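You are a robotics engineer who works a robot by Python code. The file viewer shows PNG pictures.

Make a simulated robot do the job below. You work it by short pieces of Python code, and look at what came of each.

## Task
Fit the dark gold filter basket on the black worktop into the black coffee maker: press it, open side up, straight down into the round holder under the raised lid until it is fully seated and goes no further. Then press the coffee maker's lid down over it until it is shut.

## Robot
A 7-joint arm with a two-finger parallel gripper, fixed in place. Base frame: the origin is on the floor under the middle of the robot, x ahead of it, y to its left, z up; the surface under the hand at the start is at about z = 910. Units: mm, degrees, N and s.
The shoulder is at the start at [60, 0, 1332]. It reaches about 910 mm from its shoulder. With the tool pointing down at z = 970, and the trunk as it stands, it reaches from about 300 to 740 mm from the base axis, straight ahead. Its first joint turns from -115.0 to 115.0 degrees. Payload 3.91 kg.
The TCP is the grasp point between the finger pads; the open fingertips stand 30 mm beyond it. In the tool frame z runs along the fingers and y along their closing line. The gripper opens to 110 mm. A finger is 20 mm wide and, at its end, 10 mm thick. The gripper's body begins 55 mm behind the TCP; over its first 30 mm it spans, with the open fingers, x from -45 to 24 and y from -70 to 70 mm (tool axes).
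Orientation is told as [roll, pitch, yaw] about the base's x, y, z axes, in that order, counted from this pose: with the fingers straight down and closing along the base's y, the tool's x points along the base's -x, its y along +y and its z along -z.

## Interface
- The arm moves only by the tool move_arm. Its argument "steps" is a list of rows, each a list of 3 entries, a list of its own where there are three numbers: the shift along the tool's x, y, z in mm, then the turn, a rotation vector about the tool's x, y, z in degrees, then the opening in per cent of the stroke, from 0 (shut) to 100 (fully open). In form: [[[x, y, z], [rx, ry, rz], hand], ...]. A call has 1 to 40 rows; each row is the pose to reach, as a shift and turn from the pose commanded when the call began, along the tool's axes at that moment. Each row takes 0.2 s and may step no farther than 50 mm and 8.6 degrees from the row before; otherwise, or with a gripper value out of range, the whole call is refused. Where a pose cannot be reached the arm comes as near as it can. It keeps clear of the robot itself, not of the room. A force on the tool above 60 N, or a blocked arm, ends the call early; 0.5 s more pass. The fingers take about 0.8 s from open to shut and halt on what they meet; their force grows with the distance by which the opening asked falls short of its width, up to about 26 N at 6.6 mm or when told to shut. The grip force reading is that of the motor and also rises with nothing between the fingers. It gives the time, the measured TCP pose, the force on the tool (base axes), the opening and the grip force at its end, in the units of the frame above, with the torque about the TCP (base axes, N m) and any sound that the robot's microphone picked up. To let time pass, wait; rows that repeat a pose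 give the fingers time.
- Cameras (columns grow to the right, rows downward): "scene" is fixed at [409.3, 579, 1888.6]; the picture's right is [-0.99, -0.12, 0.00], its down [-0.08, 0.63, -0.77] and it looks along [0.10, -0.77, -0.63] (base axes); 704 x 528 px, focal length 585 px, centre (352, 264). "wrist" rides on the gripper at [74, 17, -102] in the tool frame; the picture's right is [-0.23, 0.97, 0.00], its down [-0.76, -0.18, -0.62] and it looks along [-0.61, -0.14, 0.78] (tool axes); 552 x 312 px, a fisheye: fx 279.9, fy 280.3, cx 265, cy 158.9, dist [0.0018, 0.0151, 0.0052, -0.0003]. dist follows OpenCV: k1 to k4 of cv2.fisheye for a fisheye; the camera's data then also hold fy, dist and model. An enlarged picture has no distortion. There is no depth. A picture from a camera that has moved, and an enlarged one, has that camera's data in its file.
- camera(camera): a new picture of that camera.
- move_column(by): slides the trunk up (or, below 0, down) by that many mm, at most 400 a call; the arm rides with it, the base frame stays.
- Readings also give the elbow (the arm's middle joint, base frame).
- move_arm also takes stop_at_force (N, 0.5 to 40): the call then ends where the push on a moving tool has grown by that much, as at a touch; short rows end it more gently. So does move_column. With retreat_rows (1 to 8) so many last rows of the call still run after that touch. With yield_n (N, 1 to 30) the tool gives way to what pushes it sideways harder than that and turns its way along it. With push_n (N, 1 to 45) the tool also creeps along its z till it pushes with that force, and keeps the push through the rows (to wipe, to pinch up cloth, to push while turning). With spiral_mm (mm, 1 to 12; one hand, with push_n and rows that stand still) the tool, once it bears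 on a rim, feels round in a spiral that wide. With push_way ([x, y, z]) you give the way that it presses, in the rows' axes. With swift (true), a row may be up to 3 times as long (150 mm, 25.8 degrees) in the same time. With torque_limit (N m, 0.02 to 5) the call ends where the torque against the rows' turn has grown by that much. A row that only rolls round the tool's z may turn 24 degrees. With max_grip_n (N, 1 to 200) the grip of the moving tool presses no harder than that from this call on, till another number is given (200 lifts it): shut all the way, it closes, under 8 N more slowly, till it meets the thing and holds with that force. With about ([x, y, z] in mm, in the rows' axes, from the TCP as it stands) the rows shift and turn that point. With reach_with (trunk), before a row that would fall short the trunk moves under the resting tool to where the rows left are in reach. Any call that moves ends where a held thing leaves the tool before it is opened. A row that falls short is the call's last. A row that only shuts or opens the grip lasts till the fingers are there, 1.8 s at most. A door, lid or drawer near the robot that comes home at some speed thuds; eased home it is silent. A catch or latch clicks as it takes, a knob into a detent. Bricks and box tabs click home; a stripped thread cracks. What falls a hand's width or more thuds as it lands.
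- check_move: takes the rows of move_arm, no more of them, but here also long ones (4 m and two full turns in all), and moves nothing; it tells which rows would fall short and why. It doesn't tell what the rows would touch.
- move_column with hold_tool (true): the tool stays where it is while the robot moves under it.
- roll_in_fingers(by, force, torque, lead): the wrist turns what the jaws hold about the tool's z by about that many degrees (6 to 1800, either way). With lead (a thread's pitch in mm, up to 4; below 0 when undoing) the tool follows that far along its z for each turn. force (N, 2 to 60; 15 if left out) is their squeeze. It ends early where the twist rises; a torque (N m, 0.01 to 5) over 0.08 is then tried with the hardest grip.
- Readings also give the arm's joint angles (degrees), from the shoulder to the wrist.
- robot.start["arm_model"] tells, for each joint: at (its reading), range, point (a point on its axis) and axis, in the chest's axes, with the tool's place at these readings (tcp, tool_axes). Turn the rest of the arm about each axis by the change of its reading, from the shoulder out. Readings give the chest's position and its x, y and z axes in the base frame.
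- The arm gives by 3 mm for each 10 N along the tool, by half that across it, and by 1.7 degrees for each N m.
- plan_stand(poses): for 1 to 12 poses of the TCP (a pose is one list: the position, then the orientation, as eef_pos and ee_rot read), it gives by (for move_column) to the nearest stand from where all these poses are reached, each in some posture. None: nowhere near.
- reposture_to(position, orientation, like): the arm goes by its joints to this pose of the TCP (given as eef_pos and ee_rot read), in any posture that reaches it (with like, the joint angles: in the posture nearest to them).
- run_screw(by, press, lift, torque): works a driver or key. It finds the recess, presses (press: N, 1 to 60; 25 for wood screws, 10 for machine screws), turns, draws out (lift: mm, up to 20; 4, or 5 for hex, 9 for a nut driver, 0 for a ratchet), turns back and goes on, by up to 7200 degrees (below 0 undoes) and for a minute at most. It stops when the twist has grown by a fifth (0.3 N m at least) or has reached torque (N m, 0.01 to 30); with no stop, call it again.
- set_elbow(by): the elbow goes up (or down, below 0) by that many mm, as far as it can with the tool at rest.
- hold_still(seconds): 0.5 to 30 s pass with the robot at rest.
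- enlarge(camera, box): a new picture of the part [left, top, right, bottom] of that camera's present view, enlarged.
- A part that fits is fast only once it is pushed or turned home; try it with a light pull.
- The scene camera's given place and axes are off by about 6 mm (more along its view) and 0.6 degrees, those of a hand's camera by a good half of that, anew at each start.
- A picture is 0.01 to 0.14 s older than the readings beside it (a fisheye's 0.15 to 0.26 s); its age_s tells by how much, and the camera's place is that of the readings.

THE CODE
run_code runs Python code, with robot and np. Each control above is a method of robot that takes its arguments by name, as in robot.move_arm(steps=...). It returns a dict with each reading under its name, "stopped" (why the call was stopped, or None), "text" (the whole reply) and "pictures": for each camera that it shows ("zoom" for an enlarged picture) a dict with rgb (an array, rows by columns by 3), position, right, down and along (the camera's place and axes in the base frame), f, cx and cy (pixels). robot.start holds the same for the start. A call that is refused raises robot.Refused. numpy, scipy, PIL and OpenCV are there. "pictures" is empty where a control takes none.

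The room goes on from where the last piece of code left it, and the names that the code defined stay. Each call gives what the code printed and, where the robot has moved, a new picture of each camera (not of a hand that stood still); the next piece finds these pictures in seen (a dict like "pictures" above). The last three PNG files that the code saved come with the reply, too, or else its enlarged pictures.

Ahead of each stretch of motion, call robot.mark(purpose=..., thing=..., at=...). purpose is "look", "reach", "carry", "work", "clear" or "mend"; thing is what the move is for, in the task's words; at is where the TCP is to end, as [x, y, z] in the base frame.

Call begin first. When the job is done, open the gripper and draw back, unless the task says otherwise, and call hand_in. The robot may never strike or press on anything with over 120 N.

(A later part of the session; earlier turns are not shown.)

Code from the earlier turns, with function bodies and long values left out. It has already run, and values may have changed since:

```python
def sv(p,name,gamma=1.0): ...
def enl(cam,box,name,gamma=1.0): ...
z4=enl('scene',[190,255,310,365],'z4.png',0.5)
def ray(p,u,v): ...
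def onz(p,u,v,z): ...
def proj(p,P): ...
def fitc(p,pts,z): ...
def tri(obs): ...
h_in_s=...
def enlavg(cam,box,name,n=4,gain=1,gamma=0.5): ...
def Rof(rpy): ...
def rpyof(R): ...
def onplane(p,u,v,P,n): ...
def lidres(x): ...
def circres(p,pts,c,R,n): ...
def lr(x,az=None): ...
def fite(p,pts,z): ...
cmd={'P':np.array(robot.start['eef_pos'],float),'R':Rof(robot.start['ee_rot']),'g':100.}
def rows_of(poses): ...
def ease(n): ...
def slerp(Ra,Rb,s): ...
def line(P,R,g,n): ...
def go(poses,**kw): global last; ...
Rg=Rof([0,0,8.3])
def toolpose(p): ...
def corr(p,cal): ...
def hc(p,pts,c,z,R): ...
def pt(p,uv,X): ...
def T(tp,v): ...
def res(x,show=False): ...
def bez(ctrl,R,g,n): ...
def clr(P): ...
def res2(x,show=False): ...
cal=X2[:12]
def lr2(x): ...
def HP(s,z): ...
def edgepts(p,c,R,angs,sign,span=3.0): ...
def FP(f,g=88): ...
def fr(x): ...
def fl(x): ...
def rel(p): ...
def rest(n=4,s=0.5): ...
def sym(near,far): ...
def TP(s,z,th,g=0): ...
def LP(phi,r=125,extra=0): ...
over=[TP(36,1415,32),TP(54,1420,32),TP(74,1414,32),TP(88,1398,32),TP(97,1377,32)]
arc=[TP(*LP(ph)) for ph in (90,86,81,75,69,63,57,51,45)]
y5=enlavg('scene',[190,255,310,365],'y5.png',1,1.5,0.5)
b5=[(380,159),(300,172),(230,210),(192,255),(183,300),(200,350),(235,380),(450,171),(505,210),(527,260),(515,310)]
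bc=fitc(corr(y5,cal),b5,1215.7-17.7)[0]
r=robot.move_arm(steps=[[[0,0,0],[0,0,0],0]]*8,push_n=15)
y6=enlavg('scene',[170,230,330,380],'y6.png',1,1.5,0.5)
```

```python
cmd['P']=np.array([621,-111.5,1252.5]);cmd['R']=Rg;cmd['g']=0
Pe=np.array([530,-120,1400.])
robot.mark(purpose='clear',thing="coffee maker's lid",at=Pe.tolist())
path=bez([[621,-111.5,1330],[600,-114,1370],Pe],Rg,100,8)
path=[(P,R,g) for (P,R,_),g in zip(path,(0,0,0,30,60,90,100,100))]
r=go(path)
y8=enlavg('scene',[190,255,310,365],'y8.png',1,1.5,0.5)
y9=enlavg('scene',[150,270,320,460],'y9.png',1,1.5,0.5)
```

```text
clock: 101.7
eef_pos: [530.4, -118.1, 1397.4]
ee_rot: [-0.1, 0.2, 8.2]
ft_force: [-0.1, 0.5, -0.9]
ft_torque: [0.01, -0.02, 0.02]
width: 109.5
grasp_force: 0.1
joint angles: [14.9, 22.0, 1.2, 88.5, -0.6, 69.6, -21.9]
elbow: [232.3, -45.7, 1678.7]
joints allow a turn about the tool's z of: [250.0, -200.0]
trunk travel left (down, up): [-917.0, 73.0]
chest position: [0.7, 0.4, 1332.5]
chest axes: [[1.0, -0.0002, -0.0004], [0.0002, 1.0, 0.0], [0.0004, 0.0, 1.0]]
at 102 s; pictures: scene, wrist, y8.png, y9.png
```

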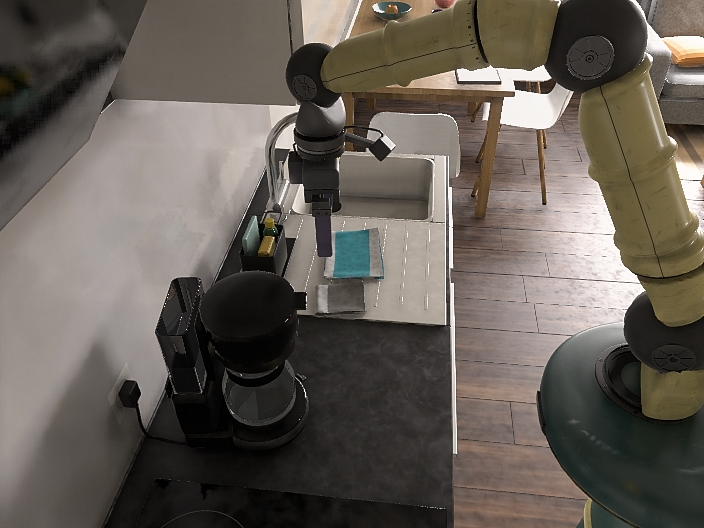

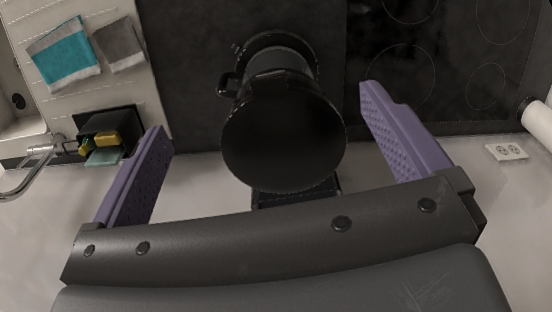

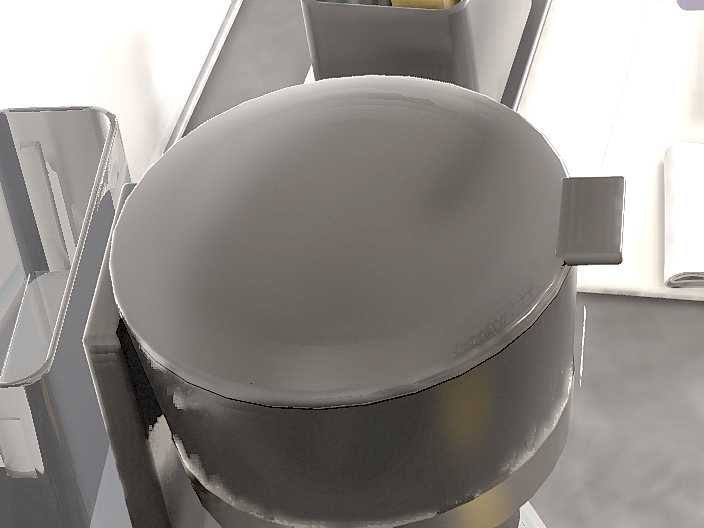

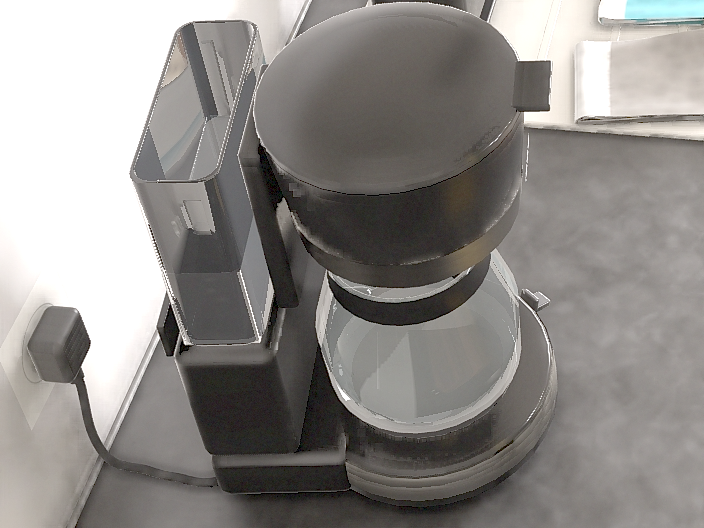

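Request:
hand_in()

```text
Handed in.
```

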